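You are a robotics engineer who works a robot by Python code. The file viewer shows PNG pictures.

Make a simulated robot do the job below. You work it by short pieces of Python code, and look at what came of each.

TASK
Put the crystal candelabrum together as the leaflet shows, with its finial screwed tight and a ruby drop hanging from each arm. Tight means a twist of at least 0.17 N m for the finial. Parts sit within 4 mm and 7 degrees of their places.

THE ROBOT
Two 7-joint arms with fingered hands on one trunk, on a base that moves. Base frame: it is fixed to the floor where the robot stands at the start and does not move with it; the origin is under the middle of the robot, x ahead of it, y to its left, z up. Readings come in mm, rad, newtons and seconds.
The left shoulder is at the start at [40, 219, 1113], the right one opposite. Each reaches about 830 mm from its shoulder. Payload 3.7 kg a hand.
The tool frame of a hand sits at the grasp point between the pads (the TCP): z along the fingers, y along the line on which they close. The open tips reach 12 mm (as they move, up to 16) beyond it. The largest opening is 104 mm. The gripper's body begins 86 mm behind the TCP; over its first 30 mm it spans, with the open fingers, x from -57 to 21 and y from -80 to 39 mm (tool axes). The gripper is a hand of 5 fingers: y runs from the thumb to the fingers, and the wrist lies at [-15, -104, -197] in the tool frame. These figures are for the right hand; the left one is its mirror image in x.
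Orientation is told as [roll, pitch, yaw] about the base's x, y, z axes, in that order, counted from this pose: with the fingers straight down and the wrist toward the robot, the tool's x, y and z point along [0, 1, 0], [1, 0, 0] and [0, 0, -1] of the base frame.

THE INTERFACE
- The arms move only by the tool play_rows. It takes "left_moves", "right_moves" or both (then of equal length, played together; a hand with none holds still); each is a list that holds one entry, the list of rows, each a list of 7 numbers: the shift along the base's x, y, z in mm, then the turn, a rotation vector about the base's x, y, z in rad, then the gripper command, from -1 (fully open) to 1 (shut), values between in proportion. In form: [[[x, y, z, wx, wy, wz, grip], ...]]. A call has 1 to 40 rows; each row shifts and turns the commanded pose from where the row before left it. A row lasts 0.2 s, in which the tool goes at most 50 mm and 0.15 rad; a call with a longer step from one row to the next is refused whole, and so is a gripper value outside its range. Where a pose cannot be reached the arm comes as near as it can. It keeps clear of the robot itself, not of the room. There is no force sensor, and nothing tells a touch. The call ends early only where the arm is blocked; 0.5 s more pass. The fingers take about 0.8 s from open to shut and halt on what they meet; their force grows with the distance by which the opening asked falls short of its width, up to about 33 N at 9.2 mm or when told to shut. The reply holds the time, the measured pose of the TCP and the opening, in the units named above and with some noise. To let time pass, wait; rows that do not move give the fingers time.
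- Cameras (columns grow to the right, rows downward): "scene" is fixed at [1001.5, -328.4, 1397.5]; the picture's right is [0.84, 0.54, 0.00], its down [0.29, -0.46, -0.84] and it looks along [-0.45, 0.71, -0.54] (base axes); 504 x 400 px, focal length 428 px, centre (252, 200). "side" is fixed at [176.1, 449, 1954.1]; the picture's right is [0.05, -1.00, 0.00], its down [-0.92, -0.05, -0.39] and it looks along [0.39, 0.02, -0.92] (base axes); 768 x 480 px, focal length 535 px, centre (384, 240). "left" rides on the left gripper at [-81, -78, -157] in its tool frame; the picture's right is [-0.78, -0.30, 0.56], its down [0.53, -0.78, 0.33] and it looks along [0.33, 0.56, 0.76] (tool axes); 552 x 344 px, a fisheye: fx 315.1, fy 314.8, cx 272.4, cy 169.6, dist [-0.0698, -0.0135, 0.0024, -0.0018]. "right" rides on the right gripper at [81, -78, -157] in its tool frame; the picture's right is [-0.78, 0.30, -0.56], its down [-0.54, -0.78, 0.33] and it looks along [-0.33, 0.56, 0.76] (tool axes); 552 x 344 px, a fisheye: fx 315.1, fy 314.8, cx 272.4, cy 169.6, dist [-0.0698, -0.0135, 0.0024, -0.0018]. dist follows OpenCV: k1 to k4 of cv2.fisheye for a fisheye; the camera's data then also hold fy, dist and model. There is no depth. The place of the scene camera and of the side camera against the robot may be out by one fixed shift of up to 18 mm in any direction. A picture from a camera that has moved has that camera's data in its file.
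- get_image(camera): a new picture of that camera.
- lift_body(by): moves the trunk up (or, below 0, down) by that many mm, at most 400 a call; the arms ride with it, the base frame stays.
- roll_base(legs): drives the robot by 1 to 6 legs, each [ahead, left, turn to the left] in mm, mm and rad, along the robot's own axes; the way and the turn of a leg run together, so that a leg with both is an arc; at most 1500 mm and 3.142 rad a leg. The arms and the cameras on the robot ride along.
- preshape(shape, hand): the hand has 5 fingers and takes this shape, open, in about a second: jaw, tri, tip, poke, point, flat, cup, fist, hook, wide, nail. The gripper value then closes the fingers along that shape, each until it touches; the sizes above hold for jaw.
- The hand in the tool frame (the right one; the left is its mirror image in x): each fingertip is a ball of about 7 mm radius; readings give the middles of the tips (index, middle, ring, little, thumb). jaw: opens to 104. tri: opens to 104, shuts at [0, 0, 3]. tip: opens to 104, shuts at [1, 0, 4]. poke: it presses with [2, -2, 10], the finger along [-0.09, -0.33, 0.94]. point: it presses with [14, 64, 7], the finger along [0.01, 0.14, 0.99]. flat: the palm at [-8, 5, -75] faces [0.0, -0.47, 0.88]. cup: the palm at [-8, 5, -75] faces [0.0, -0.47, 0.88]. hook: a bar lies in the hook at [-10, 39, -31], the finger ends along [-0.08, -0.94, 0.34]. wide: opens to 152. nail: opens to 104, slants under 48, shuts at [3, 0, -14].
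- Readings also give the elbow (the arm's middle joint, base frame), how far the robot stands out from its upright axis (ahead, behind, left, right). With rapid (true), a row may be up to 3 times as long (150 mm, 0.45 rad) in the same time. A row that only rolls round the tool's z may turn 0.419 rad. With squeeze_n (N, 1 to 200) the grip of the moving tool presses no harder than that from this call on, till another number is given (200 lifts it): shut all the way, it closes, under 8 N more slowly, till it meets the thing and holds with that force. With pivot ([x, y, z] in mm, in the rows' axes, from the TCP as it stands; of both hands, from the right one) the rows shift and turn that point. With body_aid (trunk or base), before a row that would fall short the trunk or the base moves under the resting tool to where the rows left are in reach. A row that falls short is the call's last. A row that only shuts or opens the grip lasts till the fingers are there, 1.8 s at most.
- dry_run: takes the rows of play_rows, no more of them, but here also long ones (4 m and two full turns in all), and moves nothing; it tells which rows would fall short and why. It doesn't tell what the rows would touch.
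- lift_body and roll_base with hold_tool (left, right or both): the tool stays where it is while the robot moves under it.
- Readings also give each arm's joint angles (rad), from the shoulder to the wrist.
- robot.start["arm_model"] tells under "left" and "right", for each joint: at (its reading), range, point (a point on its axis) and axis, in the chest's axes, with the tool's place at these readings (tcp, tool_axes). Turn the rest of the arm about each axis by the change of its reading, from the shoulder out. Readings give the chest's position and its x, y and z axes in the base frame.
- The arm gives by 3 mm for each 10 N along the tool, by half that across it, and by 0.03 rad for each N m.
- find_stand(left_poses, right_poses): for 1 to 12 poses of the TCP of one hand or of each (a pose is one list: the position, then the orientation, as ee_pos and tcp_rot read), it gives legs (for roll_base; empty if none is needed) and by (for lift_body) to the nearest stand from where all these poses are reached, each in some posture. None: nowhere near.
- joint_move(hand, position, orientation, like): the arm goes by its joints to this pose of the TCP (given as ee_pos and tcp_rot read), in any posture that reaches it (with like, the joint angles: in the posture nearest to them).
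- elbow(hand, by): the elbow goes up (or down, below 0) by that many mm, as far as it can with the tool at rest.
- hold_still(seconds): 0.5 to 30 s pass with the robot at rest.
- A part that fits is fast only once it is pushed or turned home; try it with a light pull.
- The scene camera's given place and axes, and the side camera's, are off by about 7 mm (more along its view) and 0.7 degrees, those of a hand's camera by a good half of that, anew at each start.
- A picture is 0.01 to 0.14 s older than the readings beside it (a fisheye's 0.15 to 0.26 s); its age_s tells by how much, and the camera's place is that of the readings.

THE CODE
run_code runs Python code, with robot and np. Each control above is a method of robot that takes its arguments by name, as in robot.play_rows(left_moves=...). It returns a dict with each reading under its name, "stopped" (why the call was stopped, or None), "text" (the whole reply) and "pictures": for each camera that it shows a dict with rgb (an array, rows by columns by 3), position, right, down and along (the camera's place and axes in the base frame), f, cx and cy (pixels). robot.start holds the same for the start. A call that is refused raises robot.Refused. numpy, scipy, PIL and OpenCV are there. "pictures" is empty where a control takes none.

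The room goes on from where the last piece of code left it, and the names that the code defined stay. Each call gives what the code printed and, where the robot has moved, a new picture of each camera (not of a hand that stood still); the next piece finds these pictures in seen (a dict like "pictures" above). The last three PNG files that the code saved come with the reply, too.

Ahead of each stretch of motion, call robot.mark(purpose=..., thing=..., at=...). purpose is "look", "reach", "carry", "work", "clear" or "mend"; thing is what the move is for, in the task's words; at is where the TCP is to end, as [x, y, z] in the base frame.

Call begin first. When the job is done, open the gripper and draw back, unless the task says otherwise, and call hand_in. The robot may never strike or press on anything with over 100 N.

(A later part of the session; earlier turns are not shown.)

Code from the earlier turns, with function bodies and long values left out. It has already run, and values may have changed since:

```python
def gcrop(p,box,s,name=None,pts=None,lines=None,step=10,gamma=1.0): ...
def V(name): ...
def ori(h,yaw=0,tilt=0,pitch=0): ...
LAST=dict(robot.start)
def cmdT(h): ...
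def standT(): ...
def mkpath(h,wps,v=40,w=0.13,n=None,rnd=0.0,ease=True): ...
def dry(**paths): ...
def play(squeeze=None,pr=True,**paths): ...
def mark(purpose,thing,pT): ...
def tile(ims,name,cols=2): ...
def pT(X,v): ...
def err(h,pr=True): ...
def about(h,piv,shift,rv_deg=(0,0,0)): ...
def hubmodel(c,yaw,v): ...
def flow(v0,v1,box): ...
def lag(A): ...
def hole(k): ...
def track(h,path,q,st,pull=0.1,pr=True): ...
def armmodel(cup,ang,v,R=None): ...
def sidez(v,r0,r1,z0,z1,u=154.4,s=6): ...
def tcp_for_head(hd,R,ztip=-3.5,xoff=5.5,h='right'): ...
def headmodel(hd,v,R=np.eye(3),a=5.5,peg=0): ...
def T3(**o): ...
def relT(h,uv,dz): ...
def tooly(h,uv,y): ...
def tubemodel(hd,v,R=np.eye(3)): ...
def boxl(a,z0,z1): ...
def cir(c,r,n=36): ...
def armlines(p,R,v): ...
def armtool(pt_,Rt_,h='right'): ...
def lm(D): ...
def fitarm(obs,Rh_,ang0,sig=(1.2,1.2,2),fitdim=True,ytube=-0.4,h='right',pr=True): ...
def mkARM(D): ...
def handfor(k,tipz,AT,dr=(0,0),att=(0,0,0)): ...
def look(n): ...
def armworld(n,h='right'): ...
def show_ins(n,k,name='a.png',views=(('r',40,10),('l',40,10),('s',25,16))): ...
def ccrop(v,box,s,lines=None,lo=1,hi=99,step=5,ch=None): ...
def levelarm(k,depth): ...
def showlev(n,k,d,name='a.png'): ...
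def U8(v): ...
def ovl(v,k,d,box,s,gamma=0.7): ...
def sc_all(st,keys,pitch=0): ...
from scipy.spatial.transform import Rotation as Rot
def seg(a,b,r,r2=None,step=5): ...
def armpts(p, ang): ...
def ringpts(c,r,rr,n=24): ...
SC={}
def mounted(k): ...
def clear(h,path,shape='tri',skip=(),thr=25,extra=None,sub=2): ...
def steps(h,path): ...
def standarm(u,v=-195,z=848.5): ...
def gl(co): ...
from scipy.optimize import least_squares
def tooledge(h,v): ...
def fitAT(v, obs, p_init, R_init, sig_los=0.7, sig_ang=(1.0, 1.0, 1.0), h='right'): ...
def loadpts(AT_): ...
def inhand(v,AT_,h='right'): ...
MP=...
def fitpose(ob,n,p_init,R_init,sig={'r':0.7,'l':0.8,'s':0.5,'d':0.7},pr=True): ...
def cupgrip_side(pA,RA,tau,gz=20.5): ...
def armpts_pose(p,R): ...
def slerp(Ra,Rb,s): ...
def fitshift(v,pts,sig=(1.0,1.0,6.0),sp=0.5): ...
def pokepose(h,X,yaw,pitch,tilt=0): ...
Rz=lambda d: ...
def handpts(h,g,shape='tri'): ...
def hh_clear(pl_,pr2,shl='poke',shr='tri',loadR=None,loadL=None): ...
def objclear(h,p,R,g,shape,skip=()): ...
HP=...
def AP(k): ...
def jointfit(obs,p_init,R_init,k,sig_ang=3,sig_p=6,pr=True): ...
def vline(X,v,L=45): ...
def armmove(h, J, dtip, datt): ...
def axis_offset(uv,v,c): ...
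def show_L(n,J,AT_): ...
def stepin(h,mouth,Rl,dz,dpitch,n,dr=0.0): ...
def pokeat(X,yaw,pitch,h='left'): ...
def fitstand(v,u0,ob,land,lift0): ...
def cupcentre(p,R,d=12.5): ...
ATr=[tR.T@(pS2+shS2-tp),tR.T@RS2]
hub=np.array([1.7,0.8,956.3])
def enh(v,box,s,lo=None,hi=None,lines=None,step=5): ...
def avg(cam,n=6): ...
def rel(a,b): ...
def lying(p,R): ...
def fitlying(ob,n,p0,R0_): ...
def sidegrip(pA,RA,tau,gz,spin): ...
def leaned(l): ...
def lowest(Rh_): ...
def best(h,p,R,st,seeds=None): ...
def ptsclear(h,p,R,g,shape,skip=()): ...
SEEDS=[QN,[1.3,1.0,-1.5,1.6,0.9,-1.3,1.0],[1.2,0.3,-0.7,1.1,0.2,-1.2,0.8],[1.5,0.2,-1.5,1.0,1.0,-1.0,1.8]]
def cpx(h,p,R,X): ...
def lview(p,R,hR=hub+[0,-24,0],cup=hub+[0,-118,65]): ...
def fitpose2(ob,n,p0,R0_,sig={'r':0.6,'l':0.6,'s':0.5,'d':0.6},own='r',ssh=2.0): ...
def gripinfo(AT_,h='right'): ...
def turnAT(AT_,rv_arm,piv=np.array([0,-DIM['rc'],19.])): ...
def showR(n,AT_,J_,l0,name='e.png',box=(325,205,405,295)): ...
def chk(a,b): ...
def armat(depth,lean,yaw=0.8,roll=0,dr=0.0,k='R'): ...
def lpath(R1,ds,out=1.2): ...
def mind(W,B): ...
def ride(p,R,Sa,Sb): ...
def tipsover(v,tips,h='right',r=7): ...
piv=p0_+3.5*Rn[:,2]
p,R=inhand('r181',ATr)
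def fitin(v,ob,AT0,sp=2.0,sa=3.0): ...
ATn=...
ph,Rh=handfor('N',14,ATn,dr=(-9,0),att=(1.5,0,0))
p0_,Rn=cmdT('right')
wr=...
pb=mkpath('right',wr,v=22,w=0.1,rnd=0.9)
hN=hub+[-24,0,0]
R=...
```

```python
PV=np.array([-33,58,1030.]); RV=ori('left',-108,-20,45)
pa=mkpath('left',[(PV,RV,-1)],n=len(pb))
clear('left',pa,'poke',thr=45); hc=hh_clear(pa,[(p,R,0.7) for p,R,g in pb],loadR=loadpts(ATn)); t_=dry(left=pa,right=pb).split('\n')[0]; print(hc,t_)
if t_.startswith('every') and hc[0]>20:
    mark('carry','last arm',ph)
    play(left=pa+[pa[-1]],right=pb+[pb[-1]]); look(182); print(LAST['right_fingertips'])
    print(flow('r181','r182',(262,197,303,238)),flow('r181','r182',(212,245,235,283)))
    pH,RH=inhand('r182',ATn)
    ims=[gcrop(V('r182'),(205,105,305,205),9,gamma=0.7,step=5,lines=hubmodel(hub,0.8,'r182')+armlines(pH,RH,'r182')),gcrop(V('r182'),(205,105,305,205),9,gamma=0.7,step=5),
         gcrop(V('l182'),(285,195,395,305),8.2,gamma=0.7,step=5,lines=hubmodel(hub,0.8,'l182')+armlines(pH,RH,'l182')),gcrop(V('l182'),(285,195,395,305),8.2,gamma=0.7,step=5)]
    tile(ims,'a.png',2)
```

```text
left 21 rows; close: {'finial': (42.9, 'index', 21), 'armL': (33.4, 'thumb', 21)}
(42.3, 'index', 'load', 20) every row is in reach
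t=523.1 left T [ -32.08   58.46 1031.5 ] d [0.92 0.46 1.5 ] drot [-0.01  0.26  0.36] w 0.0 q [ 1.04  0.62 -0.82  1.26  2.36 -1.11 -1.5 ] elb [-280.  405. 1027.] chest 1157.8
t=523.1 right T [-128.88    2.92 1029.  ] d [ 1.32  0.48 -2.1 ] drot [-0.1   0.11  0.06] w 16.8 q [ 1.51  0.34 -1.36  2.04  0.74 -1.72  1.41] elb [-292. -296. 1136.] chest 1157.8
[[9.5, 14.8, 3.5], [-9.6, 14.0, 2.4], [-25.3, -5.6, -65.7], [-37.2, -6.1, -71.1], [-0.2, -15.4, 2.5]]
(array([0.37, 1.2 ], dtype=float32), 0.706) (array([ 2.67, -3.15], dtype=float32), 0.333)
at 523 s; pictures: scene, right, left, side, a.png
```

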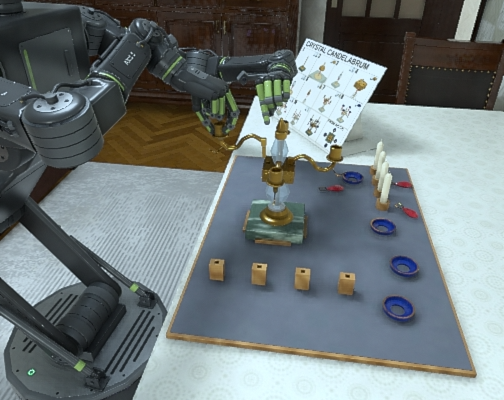

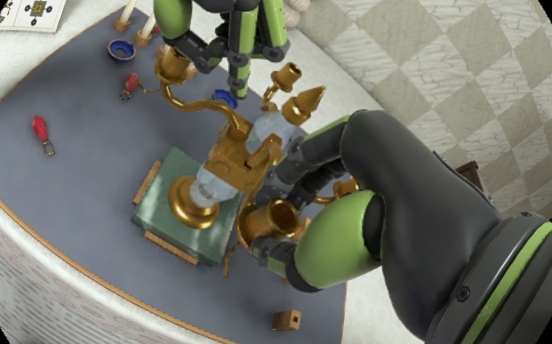

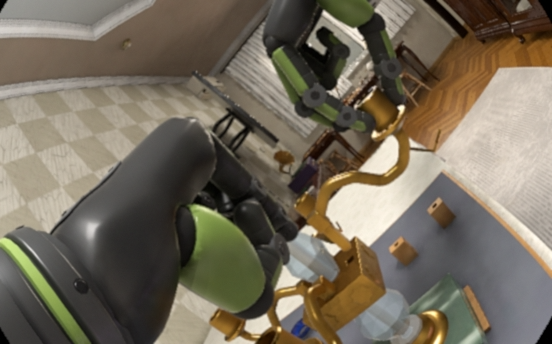

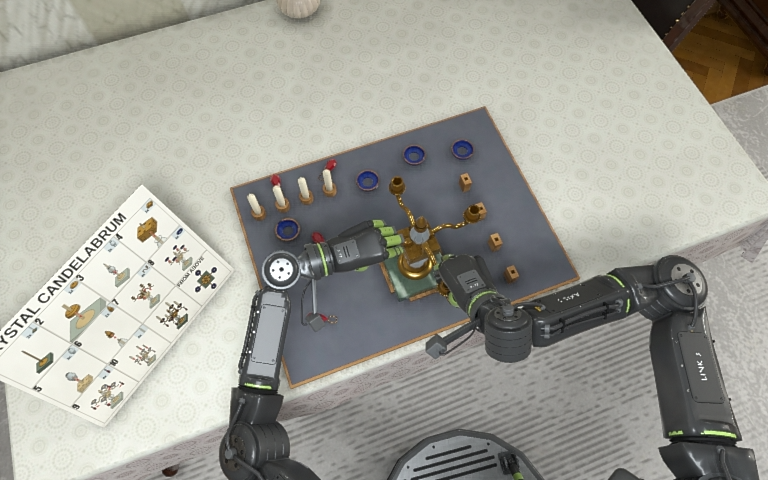

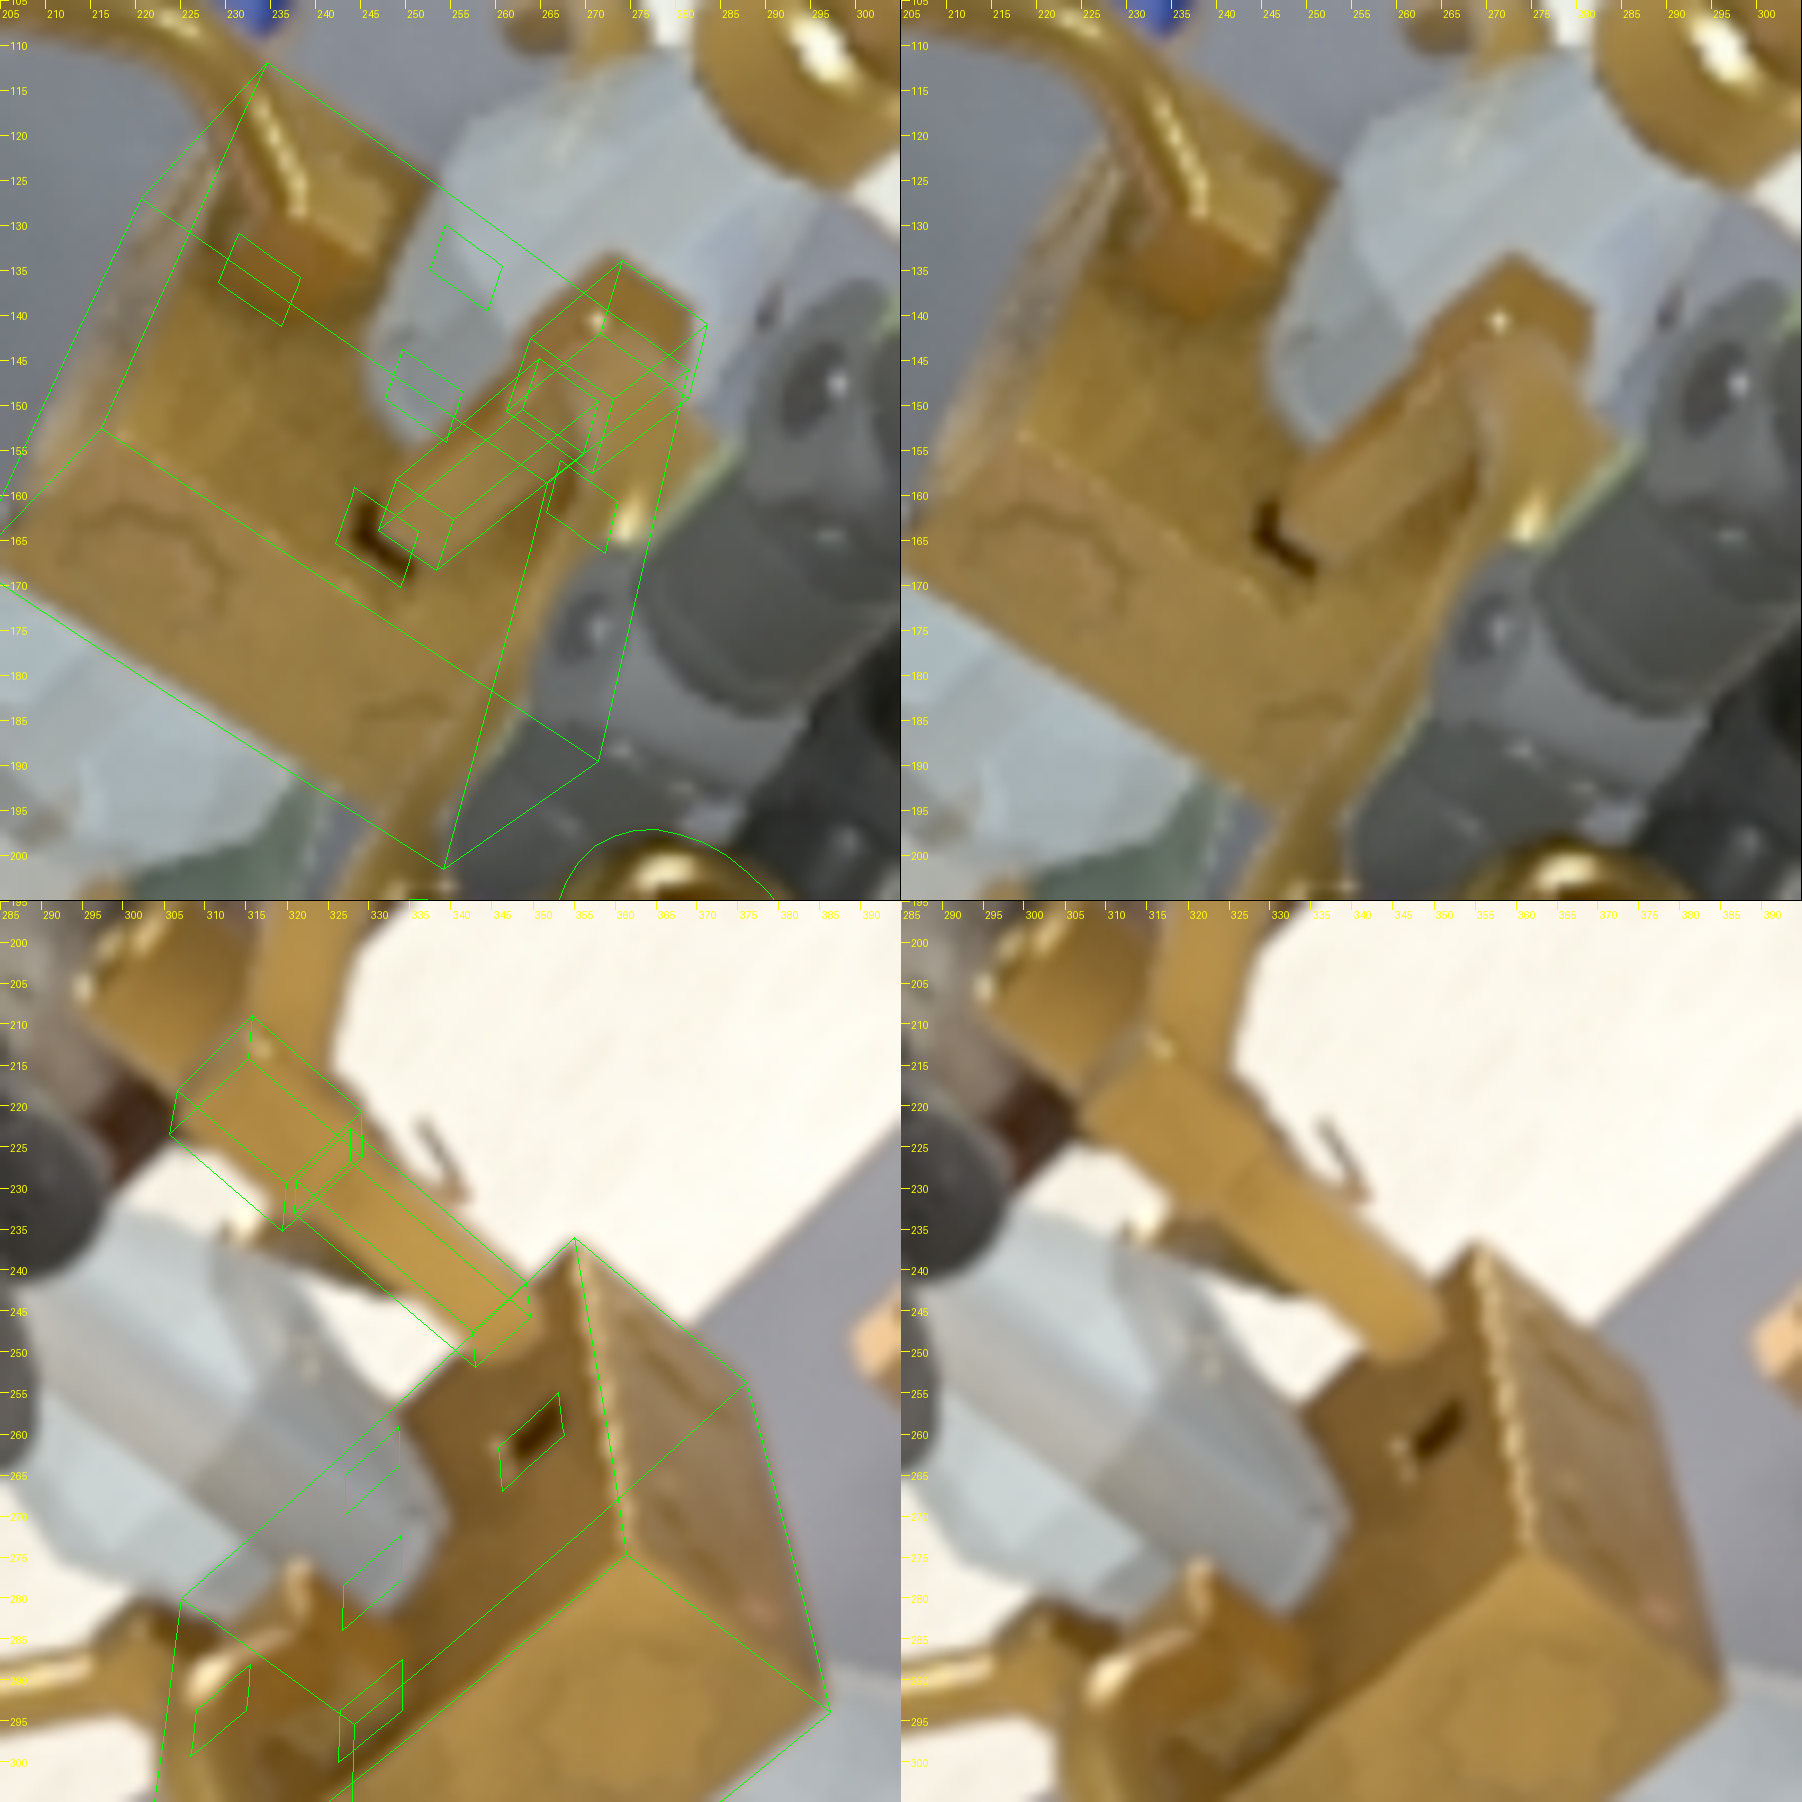

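```python
ims=[gcrop(V('l182'),(350,80,450,180),9,gamma=0.7,step=5,lines=armlines(pH,RH,'l182')),gcrop(V('r182'),(210,190,310,290),9,gamma=0.7,step=5,lines=armlines(pH,RH,'r182')),gcrop(V('s182'),(200,115,300,190),9,gamma=0.7,step=5,lines=armlines(pH,RH,'s182')+hubmodel(hub,0.8,'s182'))]
tile(ims,'a.png',2)
for v in ('l182','r182','s182'): print(v,{k:np.round(pT(pH+RH@MP[k],v),1).tolist() for k in ('h0','h1','tip','te','cup','fl','ht','hb')},{k:np.round(pT(hub+Rz(0.8)@np.array(HP[k],float),v),1).tolist() for k in ('hN','cNL','cNR','bNL','bNR','cFL')})
```

```text
l182 {'h0': [312.0, 217.1], 'h1': [324.7, 228.1], 'tip': [346.1, 246.7], 'te': [348.2, 248.4], 'cup': [363.9, 100.6], 'fl': [388.9, 124.9], 'ht': [440.1, 130.1], 'hb': [435.1, 153.4]} {'hN': [349.7, 260.9], 'cNL': [361.5, 274.7], 'cNR': [355.0, 236.0], 'bNL': [386.3, 294.0], 'bNR': [376.0, 253.7], 'cFL': [301.4, 322.9]}
r182 {'h0': [276.9, 142.3], 'h1': [267.1, 150.2], 'tip': [251.3, 163.3], 'te': [249.8, 164.5], 'cup': [282.4, 215.3], 'fl': [257.3, 229.2], 'ht': [221.4, 275.2], 'hb': [220.7, 259.4]} {'hN': [247.0, 164.7], 'cNL': [216.3, 152.7], 'cNR': [271.5, 189.6], 'bNL': [201.7, 167.7], 'bNR': [254.3, 201.6], 'cFL': [234.7, 112.0]}
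s182 {'h0': [264.3, 139.7], 'h1': [264.3, 145.7], 'tip': [264.3, 156.3], 'te': [264.3, 157.3], 'cup': [220.1, 123.4], 'fl': [220.8, 134.9], 'ht': [209.3, 148.6], 'hb': [216.7, 153.0]} {'hN': [268.0, 162.3], 'cNL': [265.0, 155.0], 'cNR': [261.7, 169.4], 'bNL': [264.7, 166.8], 'bNR': [261.4, 181.7], 'cFL': [295.4, 157.0]}
at 523 s; pictures: a.png
```

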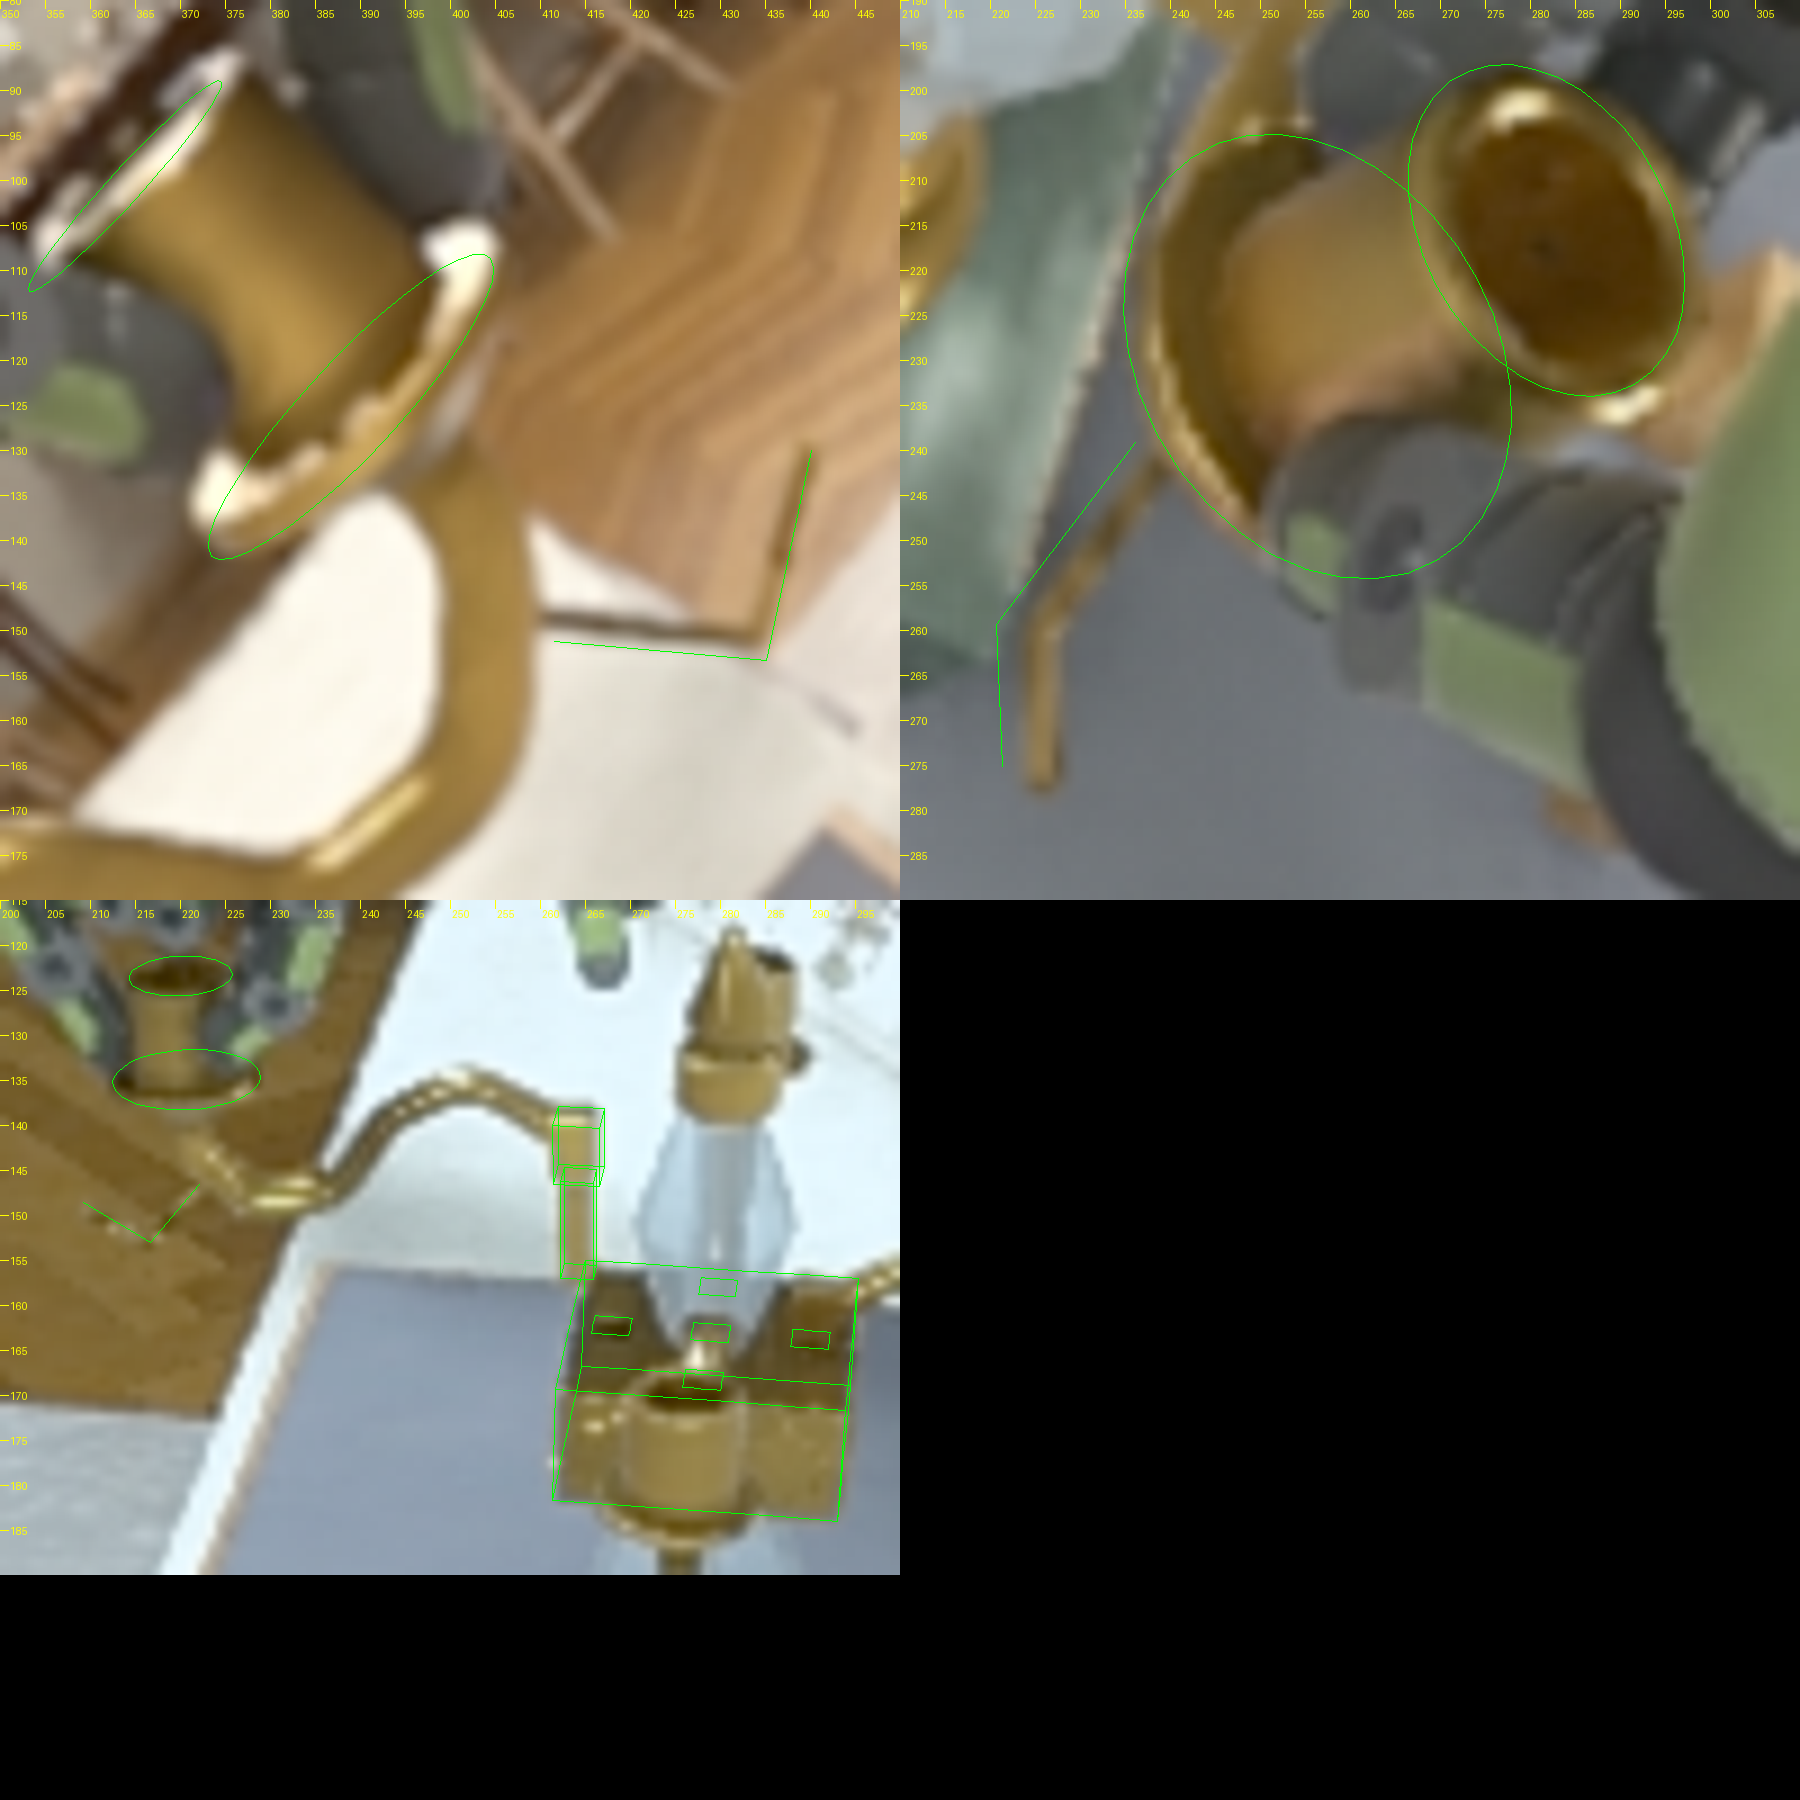

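```python
obs={'l182':{'h0':(312.0,217.0,0.7),'h1':(324.7,228.3,0.6),'tip':(346.3,247.0,0.4),'cup':(364.3,98.3,1.0),'fl':(388.3,122.7,1.0),'ht':(438.5,129.5,1.0),'hb':(433.7,151.3,1.0),'hN':(349.8,260.6,0.4),'cNL':(361.7,275,0.8),'cNR':(355.2,236.3,0.8),'bNL':(386,293,1.2),'bNR':(375.7,253.3,1.2)},
     'r182':{'h0':(275.6,141,0.6),'tip':(250.8,162.5,0.5),'cup':(283,217,0.8),'fl':(259,230,1.0),'ht':(226,276.3,0.8),'hb':(225.5,260,1.0),'hN':(248,164.5,0.5),'cNL':(217.5,153.5,1.0)},
     's182':{'h0':(263.8,139.6,0.4),'tip':(263.8,156.3,0.5),'hN':(267.9,162.2,0.4),'cup':(219.6,123.3,0.6),'fl':(220.2,134.3,0.6),'bNR':(261.4,181.7,0.7)}}
J=jointfit(obs,pH,RH,'N'); J['n']=182
tp,tR=tooledge('right','r182'); ATn2=[tR.T@(J['p']+J['sh']['r182']-tp),tR.T@J['R']]; gripinfo(ATn2)
print(J['Rl'].round(2))
```

```text
res [-0.2  0.4 -0.  -0.  -0.1 -0.8 -0.1  0.9  0.7  0.9  0.7 -0.9  0.7  0.5 -0.4  0.3 -0.4 -0.6 -0.3 -0.7  0.3  0.7  0.3  0.1 -0.2  0.1  0.1  0.3  0.8 -1.3  0.5  0.1 -0.   0.4 -0.9  0.7 -0.5  0.5 -0.2 -0.7  0.4 -1.2  0.3
 -0.7 -0.3  0.5 -0.1  0.4  0.   1.4 -0.3  0.1]
hub yaw 0.78 cam shifts {'l182': array([-0.3,  0.5,  0.4]), 'r182': array([ 1.3, -1.1, -0.7]), 's182': array([-0.5, -0.2, -0.2])}
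tip-hole [-9.03  3.2  13.34] att (cup down+, roll, yaw) [ 1.61 -1.55  1.78] sd [0.37 0.63 0.4  0.51 0.19 0.28]
in tool
 [[-1.    0.04  0.01]
 [ 0.04  0.98  0.18]
 [-0.    0.18 -0.98]] cup top [-3.2  5.7 -6.9]
    [-12.3  11.3  -8.5] 16.7 138
    [ 6.7  9.5 -7.7] 11.6 55
    [ -3.9 -19.  -12.9] 19.4 -102
[[ 0.01  1.    0.  ]
 [-1.    0.01  0.  ]
 [ 0.    0.    1.  ]]
at 523 s; pictures: none, as the robot has not moved
```

```python
p1,R1=armmove('right',J,np.array([8.9,-3.1,-8.8]),(1.4,1.55,-1.8))
mark('carry','last arm',p1)
pb=mkpath('right',[(p1,R1,1.0)],n=5)
play(right=pb+[pb[-1]]); look(183); print(LAST['right_fingertips'])
def showN(n,AT_,J_,name='a.png',lbox=(285,195,395,305),l0=None):
    l,r_,s_='l%d'%n,'r%d'%n,'s%d'%n; m=J_['n']
    pH,RH=inhand(r_,AT_); pH=pH-J_['sh']['r%d'%m]
    print('by readings: tip-hole',np.round(pH+RH@MP['tip']-J_['hole'],1))
    S={v:J_['sh'].get(v[0]+str(m),np.zeros(3)) for v in (l,r_,s_)}
    if l0 is not None: S[l]=l0
    for v in (l,r_,s_): print(v,{k:np.round(pT(pH+S[v]+RH@MP[k],v),1).tolist() for k in ('h0','h1','tip','cup','fl','ht','hb')},{k:np.round(pT(hub+S[v]+Rz(0.8)@np.array(HP[k],float),v),1).tolist() for k in ('hN','cNL','cNR')})
    ims=[gcrop(V(r_),(220,120,300,200),11,gamma=0.7,step=5,lines=hubmodel(hub+S[r_],0.8,r_)+armlines(pH+S[r_],RH,r_)),gcrop(V(r_),(220,120,300,200),11,gamma=0.7,step=5),
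         gcrop(V(l),lbox,880/(lbox[2]-lbox[0]),gamma=0.7,step=5,lines=hubmodel(hub+S[l],0.8,l)+armlines(pH+S[l],RH,l)),gcrop(V(l),lbox,880/(lbox[2]-lbox[0]),gamma=0.7,step=5)]
    tile(ims,name,2); return pH,RH
pH,RH=showN(183,ATn2,J,lbox=(295,205,385,295))
print('own cup',flow('r182','r183',(262,197,303,238)),'hook',flow('r182','r183',(215,250,235,283)),'hub in left',flow('l182','l183',(352,255,390,300)))
```

```text
t=524.4 right T [-121.88    0.92 1019.2 ] d [ 0.88  0.08 -0.69] drot [-0.12  0.09  0.09] w 17.3 q [ 1.49  0.35 -1.37  2.04  0.69 -1.7   1.45] elb [-294. -300. 1129.] chest 1157.7
[[7.7, 15.3, 3.6], [-9.6, 14.0, 2.4], [-25.3, -5.6, -65.7], [-37.2, -6.1, -71.1], [-0.2, -15.3, 2.3]]
by readings: tip-hole [-1.4 -2.   6.5]
l183 {'h0': [312.6, 223.1], 'h1': [324.7, 234.0], 'tip': [345.1, 252.4], 'cup': [367.4, 110.7], 'fl': [391.0, 135.3], 'ht': [440.8, 141.5], 'hb': [435.0, 164.1]} {'hN': [349.3, 258.9], 'cNL': [361.1, 272.6], 'cNR': [354.6, 234.0]}
r183 {'h0': [275.5, 141.1], 'h1': [266.1, 149.3], 'tip': [250.8, 162.6], 'cup': [283.7, 216.0], 'fl': [259.5, 230.1], 'ht': [226.0, 276.6], 'hb': [224.6, 260.7]} {'hN': [245.7, 164.1], 'cNL': [213.6, 153.1], 'cNR': [272.2, 188.5]}
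s183 {'h0': [266.7, 143.6], 'h1': [266.8, 149.6], 'tip': [267.1, 160.1], 'cup': [222.1, 128.5], 'fl': [223.1, 139.9], 'ht': [212.0, 153.8], 'hb': [219.5, 158.0]} {'hN': [267.8, 162.4], 'cNL': [264.8, 155.1], 'cNR': [261.5, 169.5]}
own cup (array([-0.13, -0.1 ], dtype=float32), 0.965) hook None hub in left (array([-0.25, -0.81], dtype=float32), 0.968)
at 524 s; pictures: scene, right, side, a.png
```

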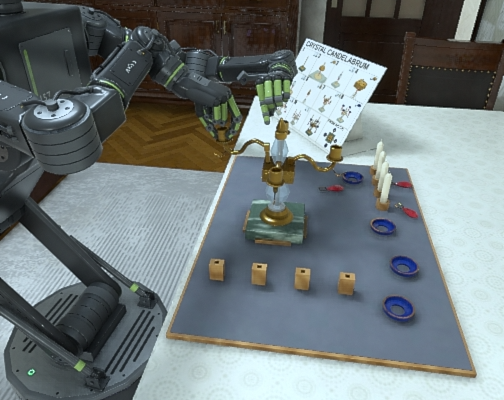

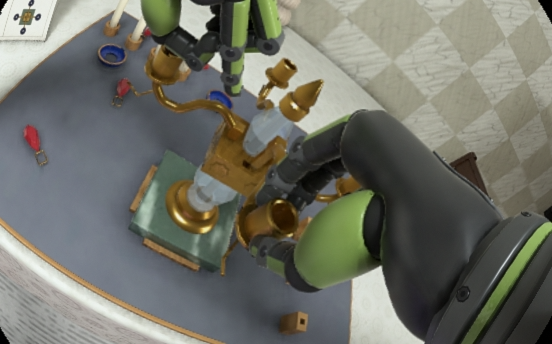

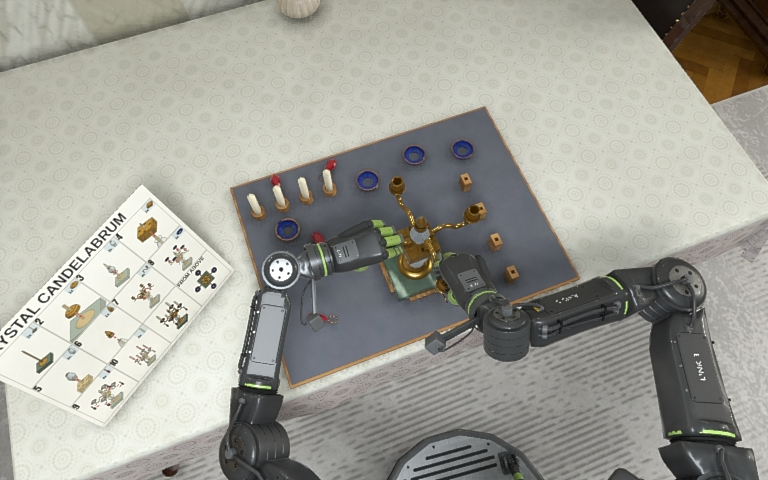

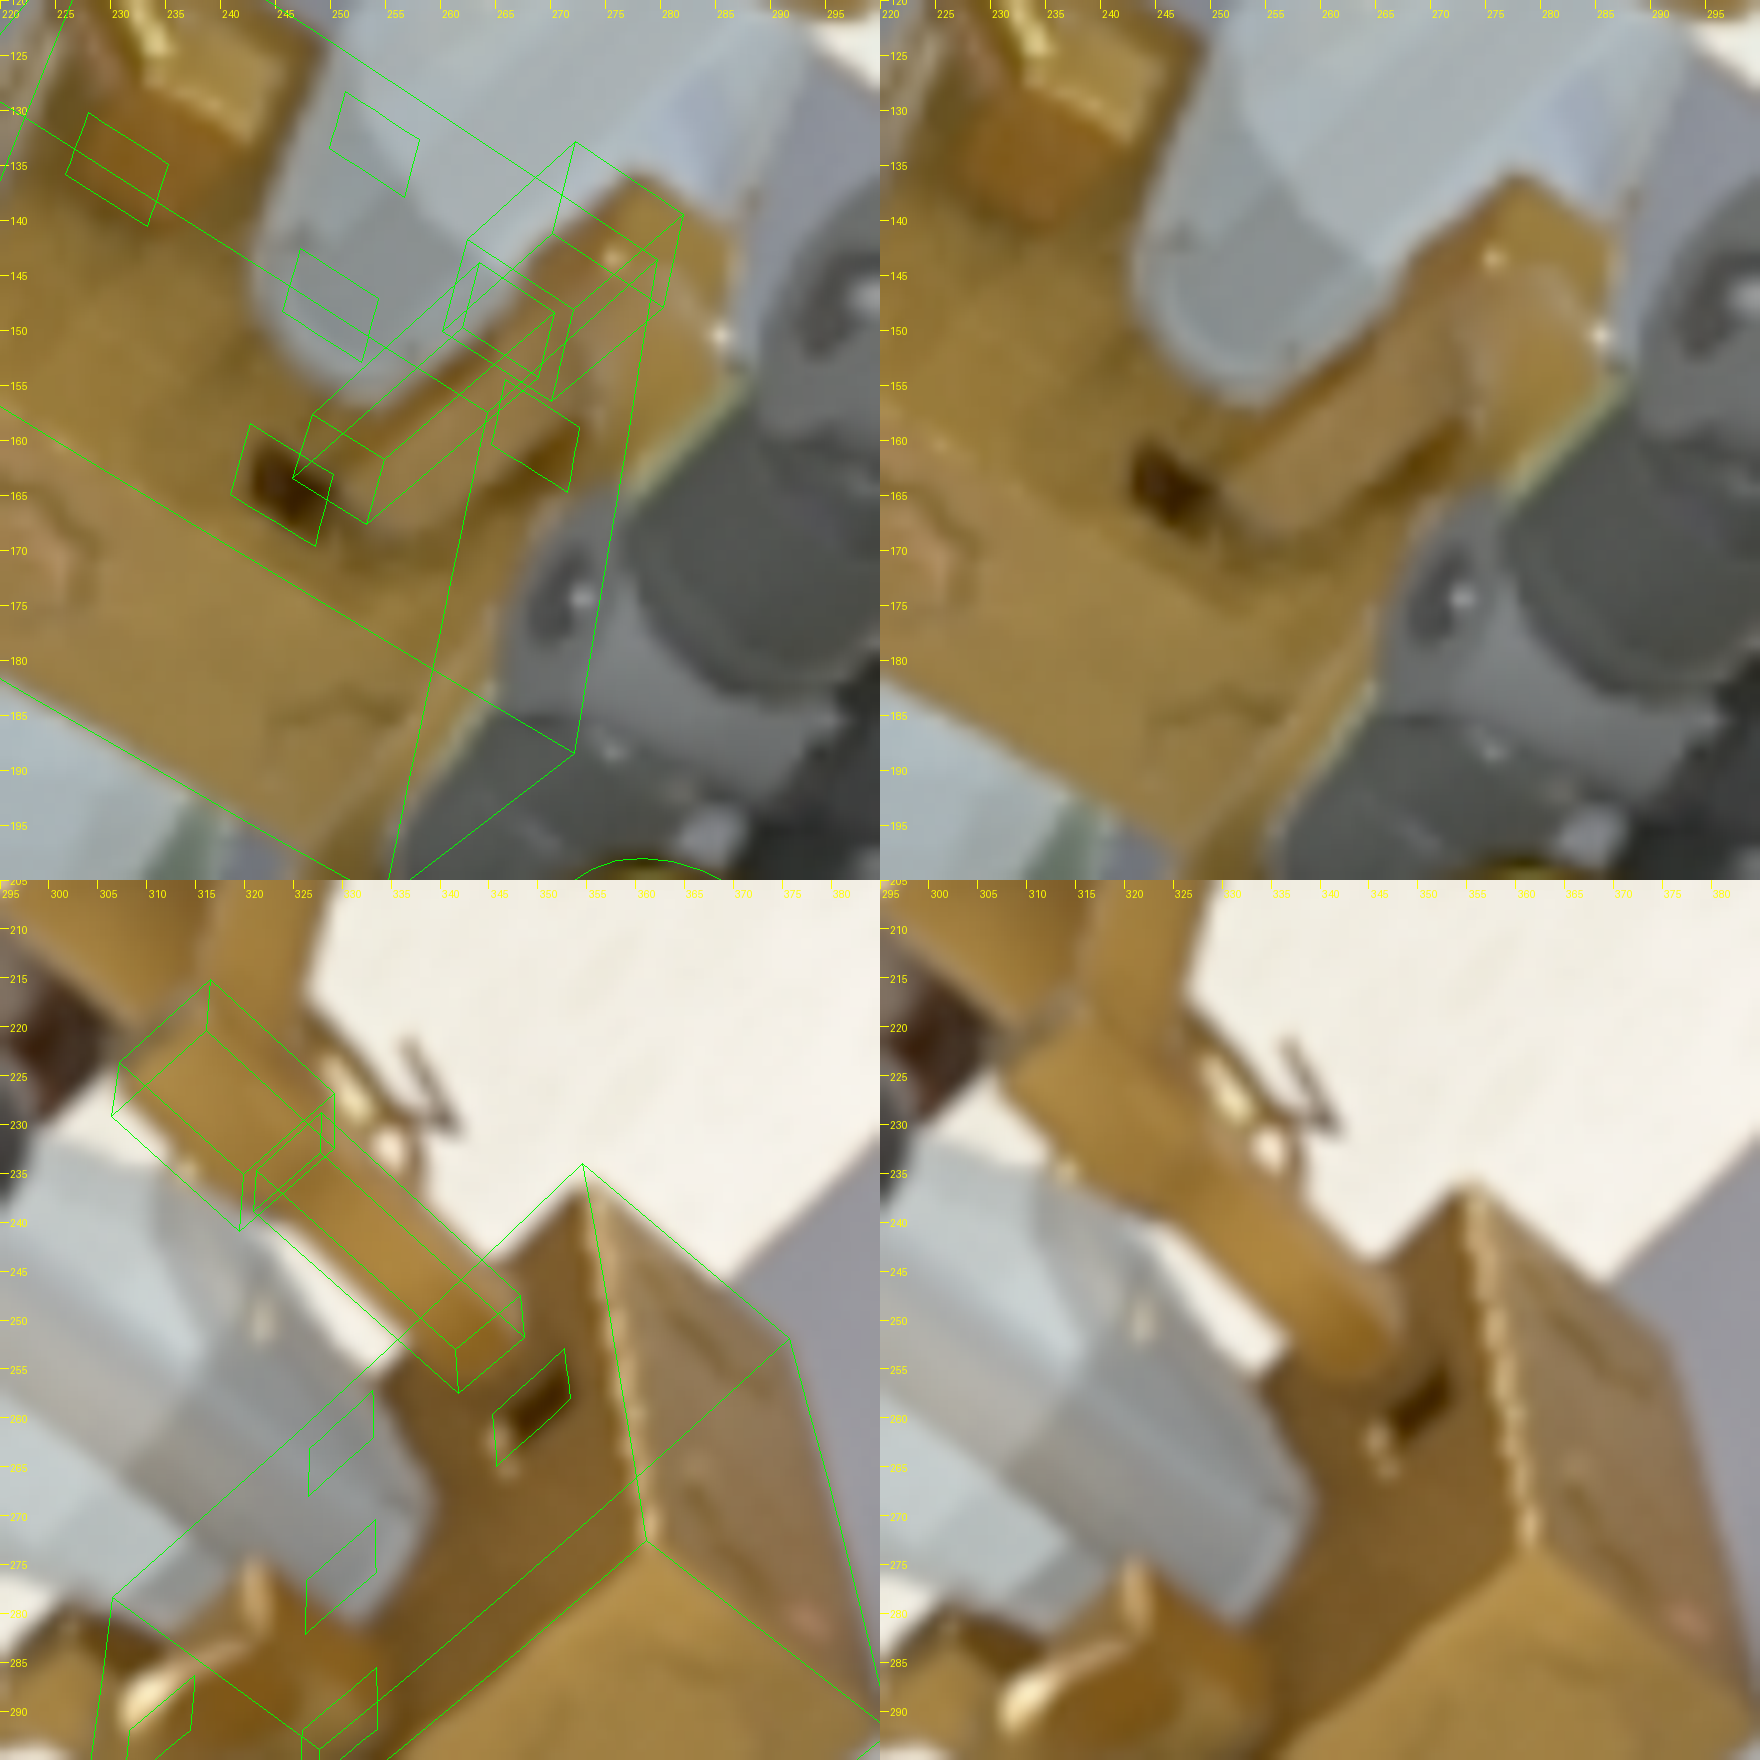

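```python
ims=[gcrop(V('l183'),(350,90,450,190),9,gamma=0.7,step=5,lines=armlines(pH+J['sh']['l182'],RH,'l183')),gcrop(V('r183'),(210,190,310,290),9,gamma=0.7,step=5,lines=armlines(pH+J['sh']['r182'],RH,'r183')),gcrop(V('s183'),(245,125,300,180),16,gamma=0.7,step=5,lines=armlines(pH+J['sh']['s182'],RH,'s183')),gcrop(V('s183'),(245,125,300,180),16,gamma=0.7,step=5)]
tile(ims,'a.png',2)
```

```text
at 524 s; pictures: a.png
```

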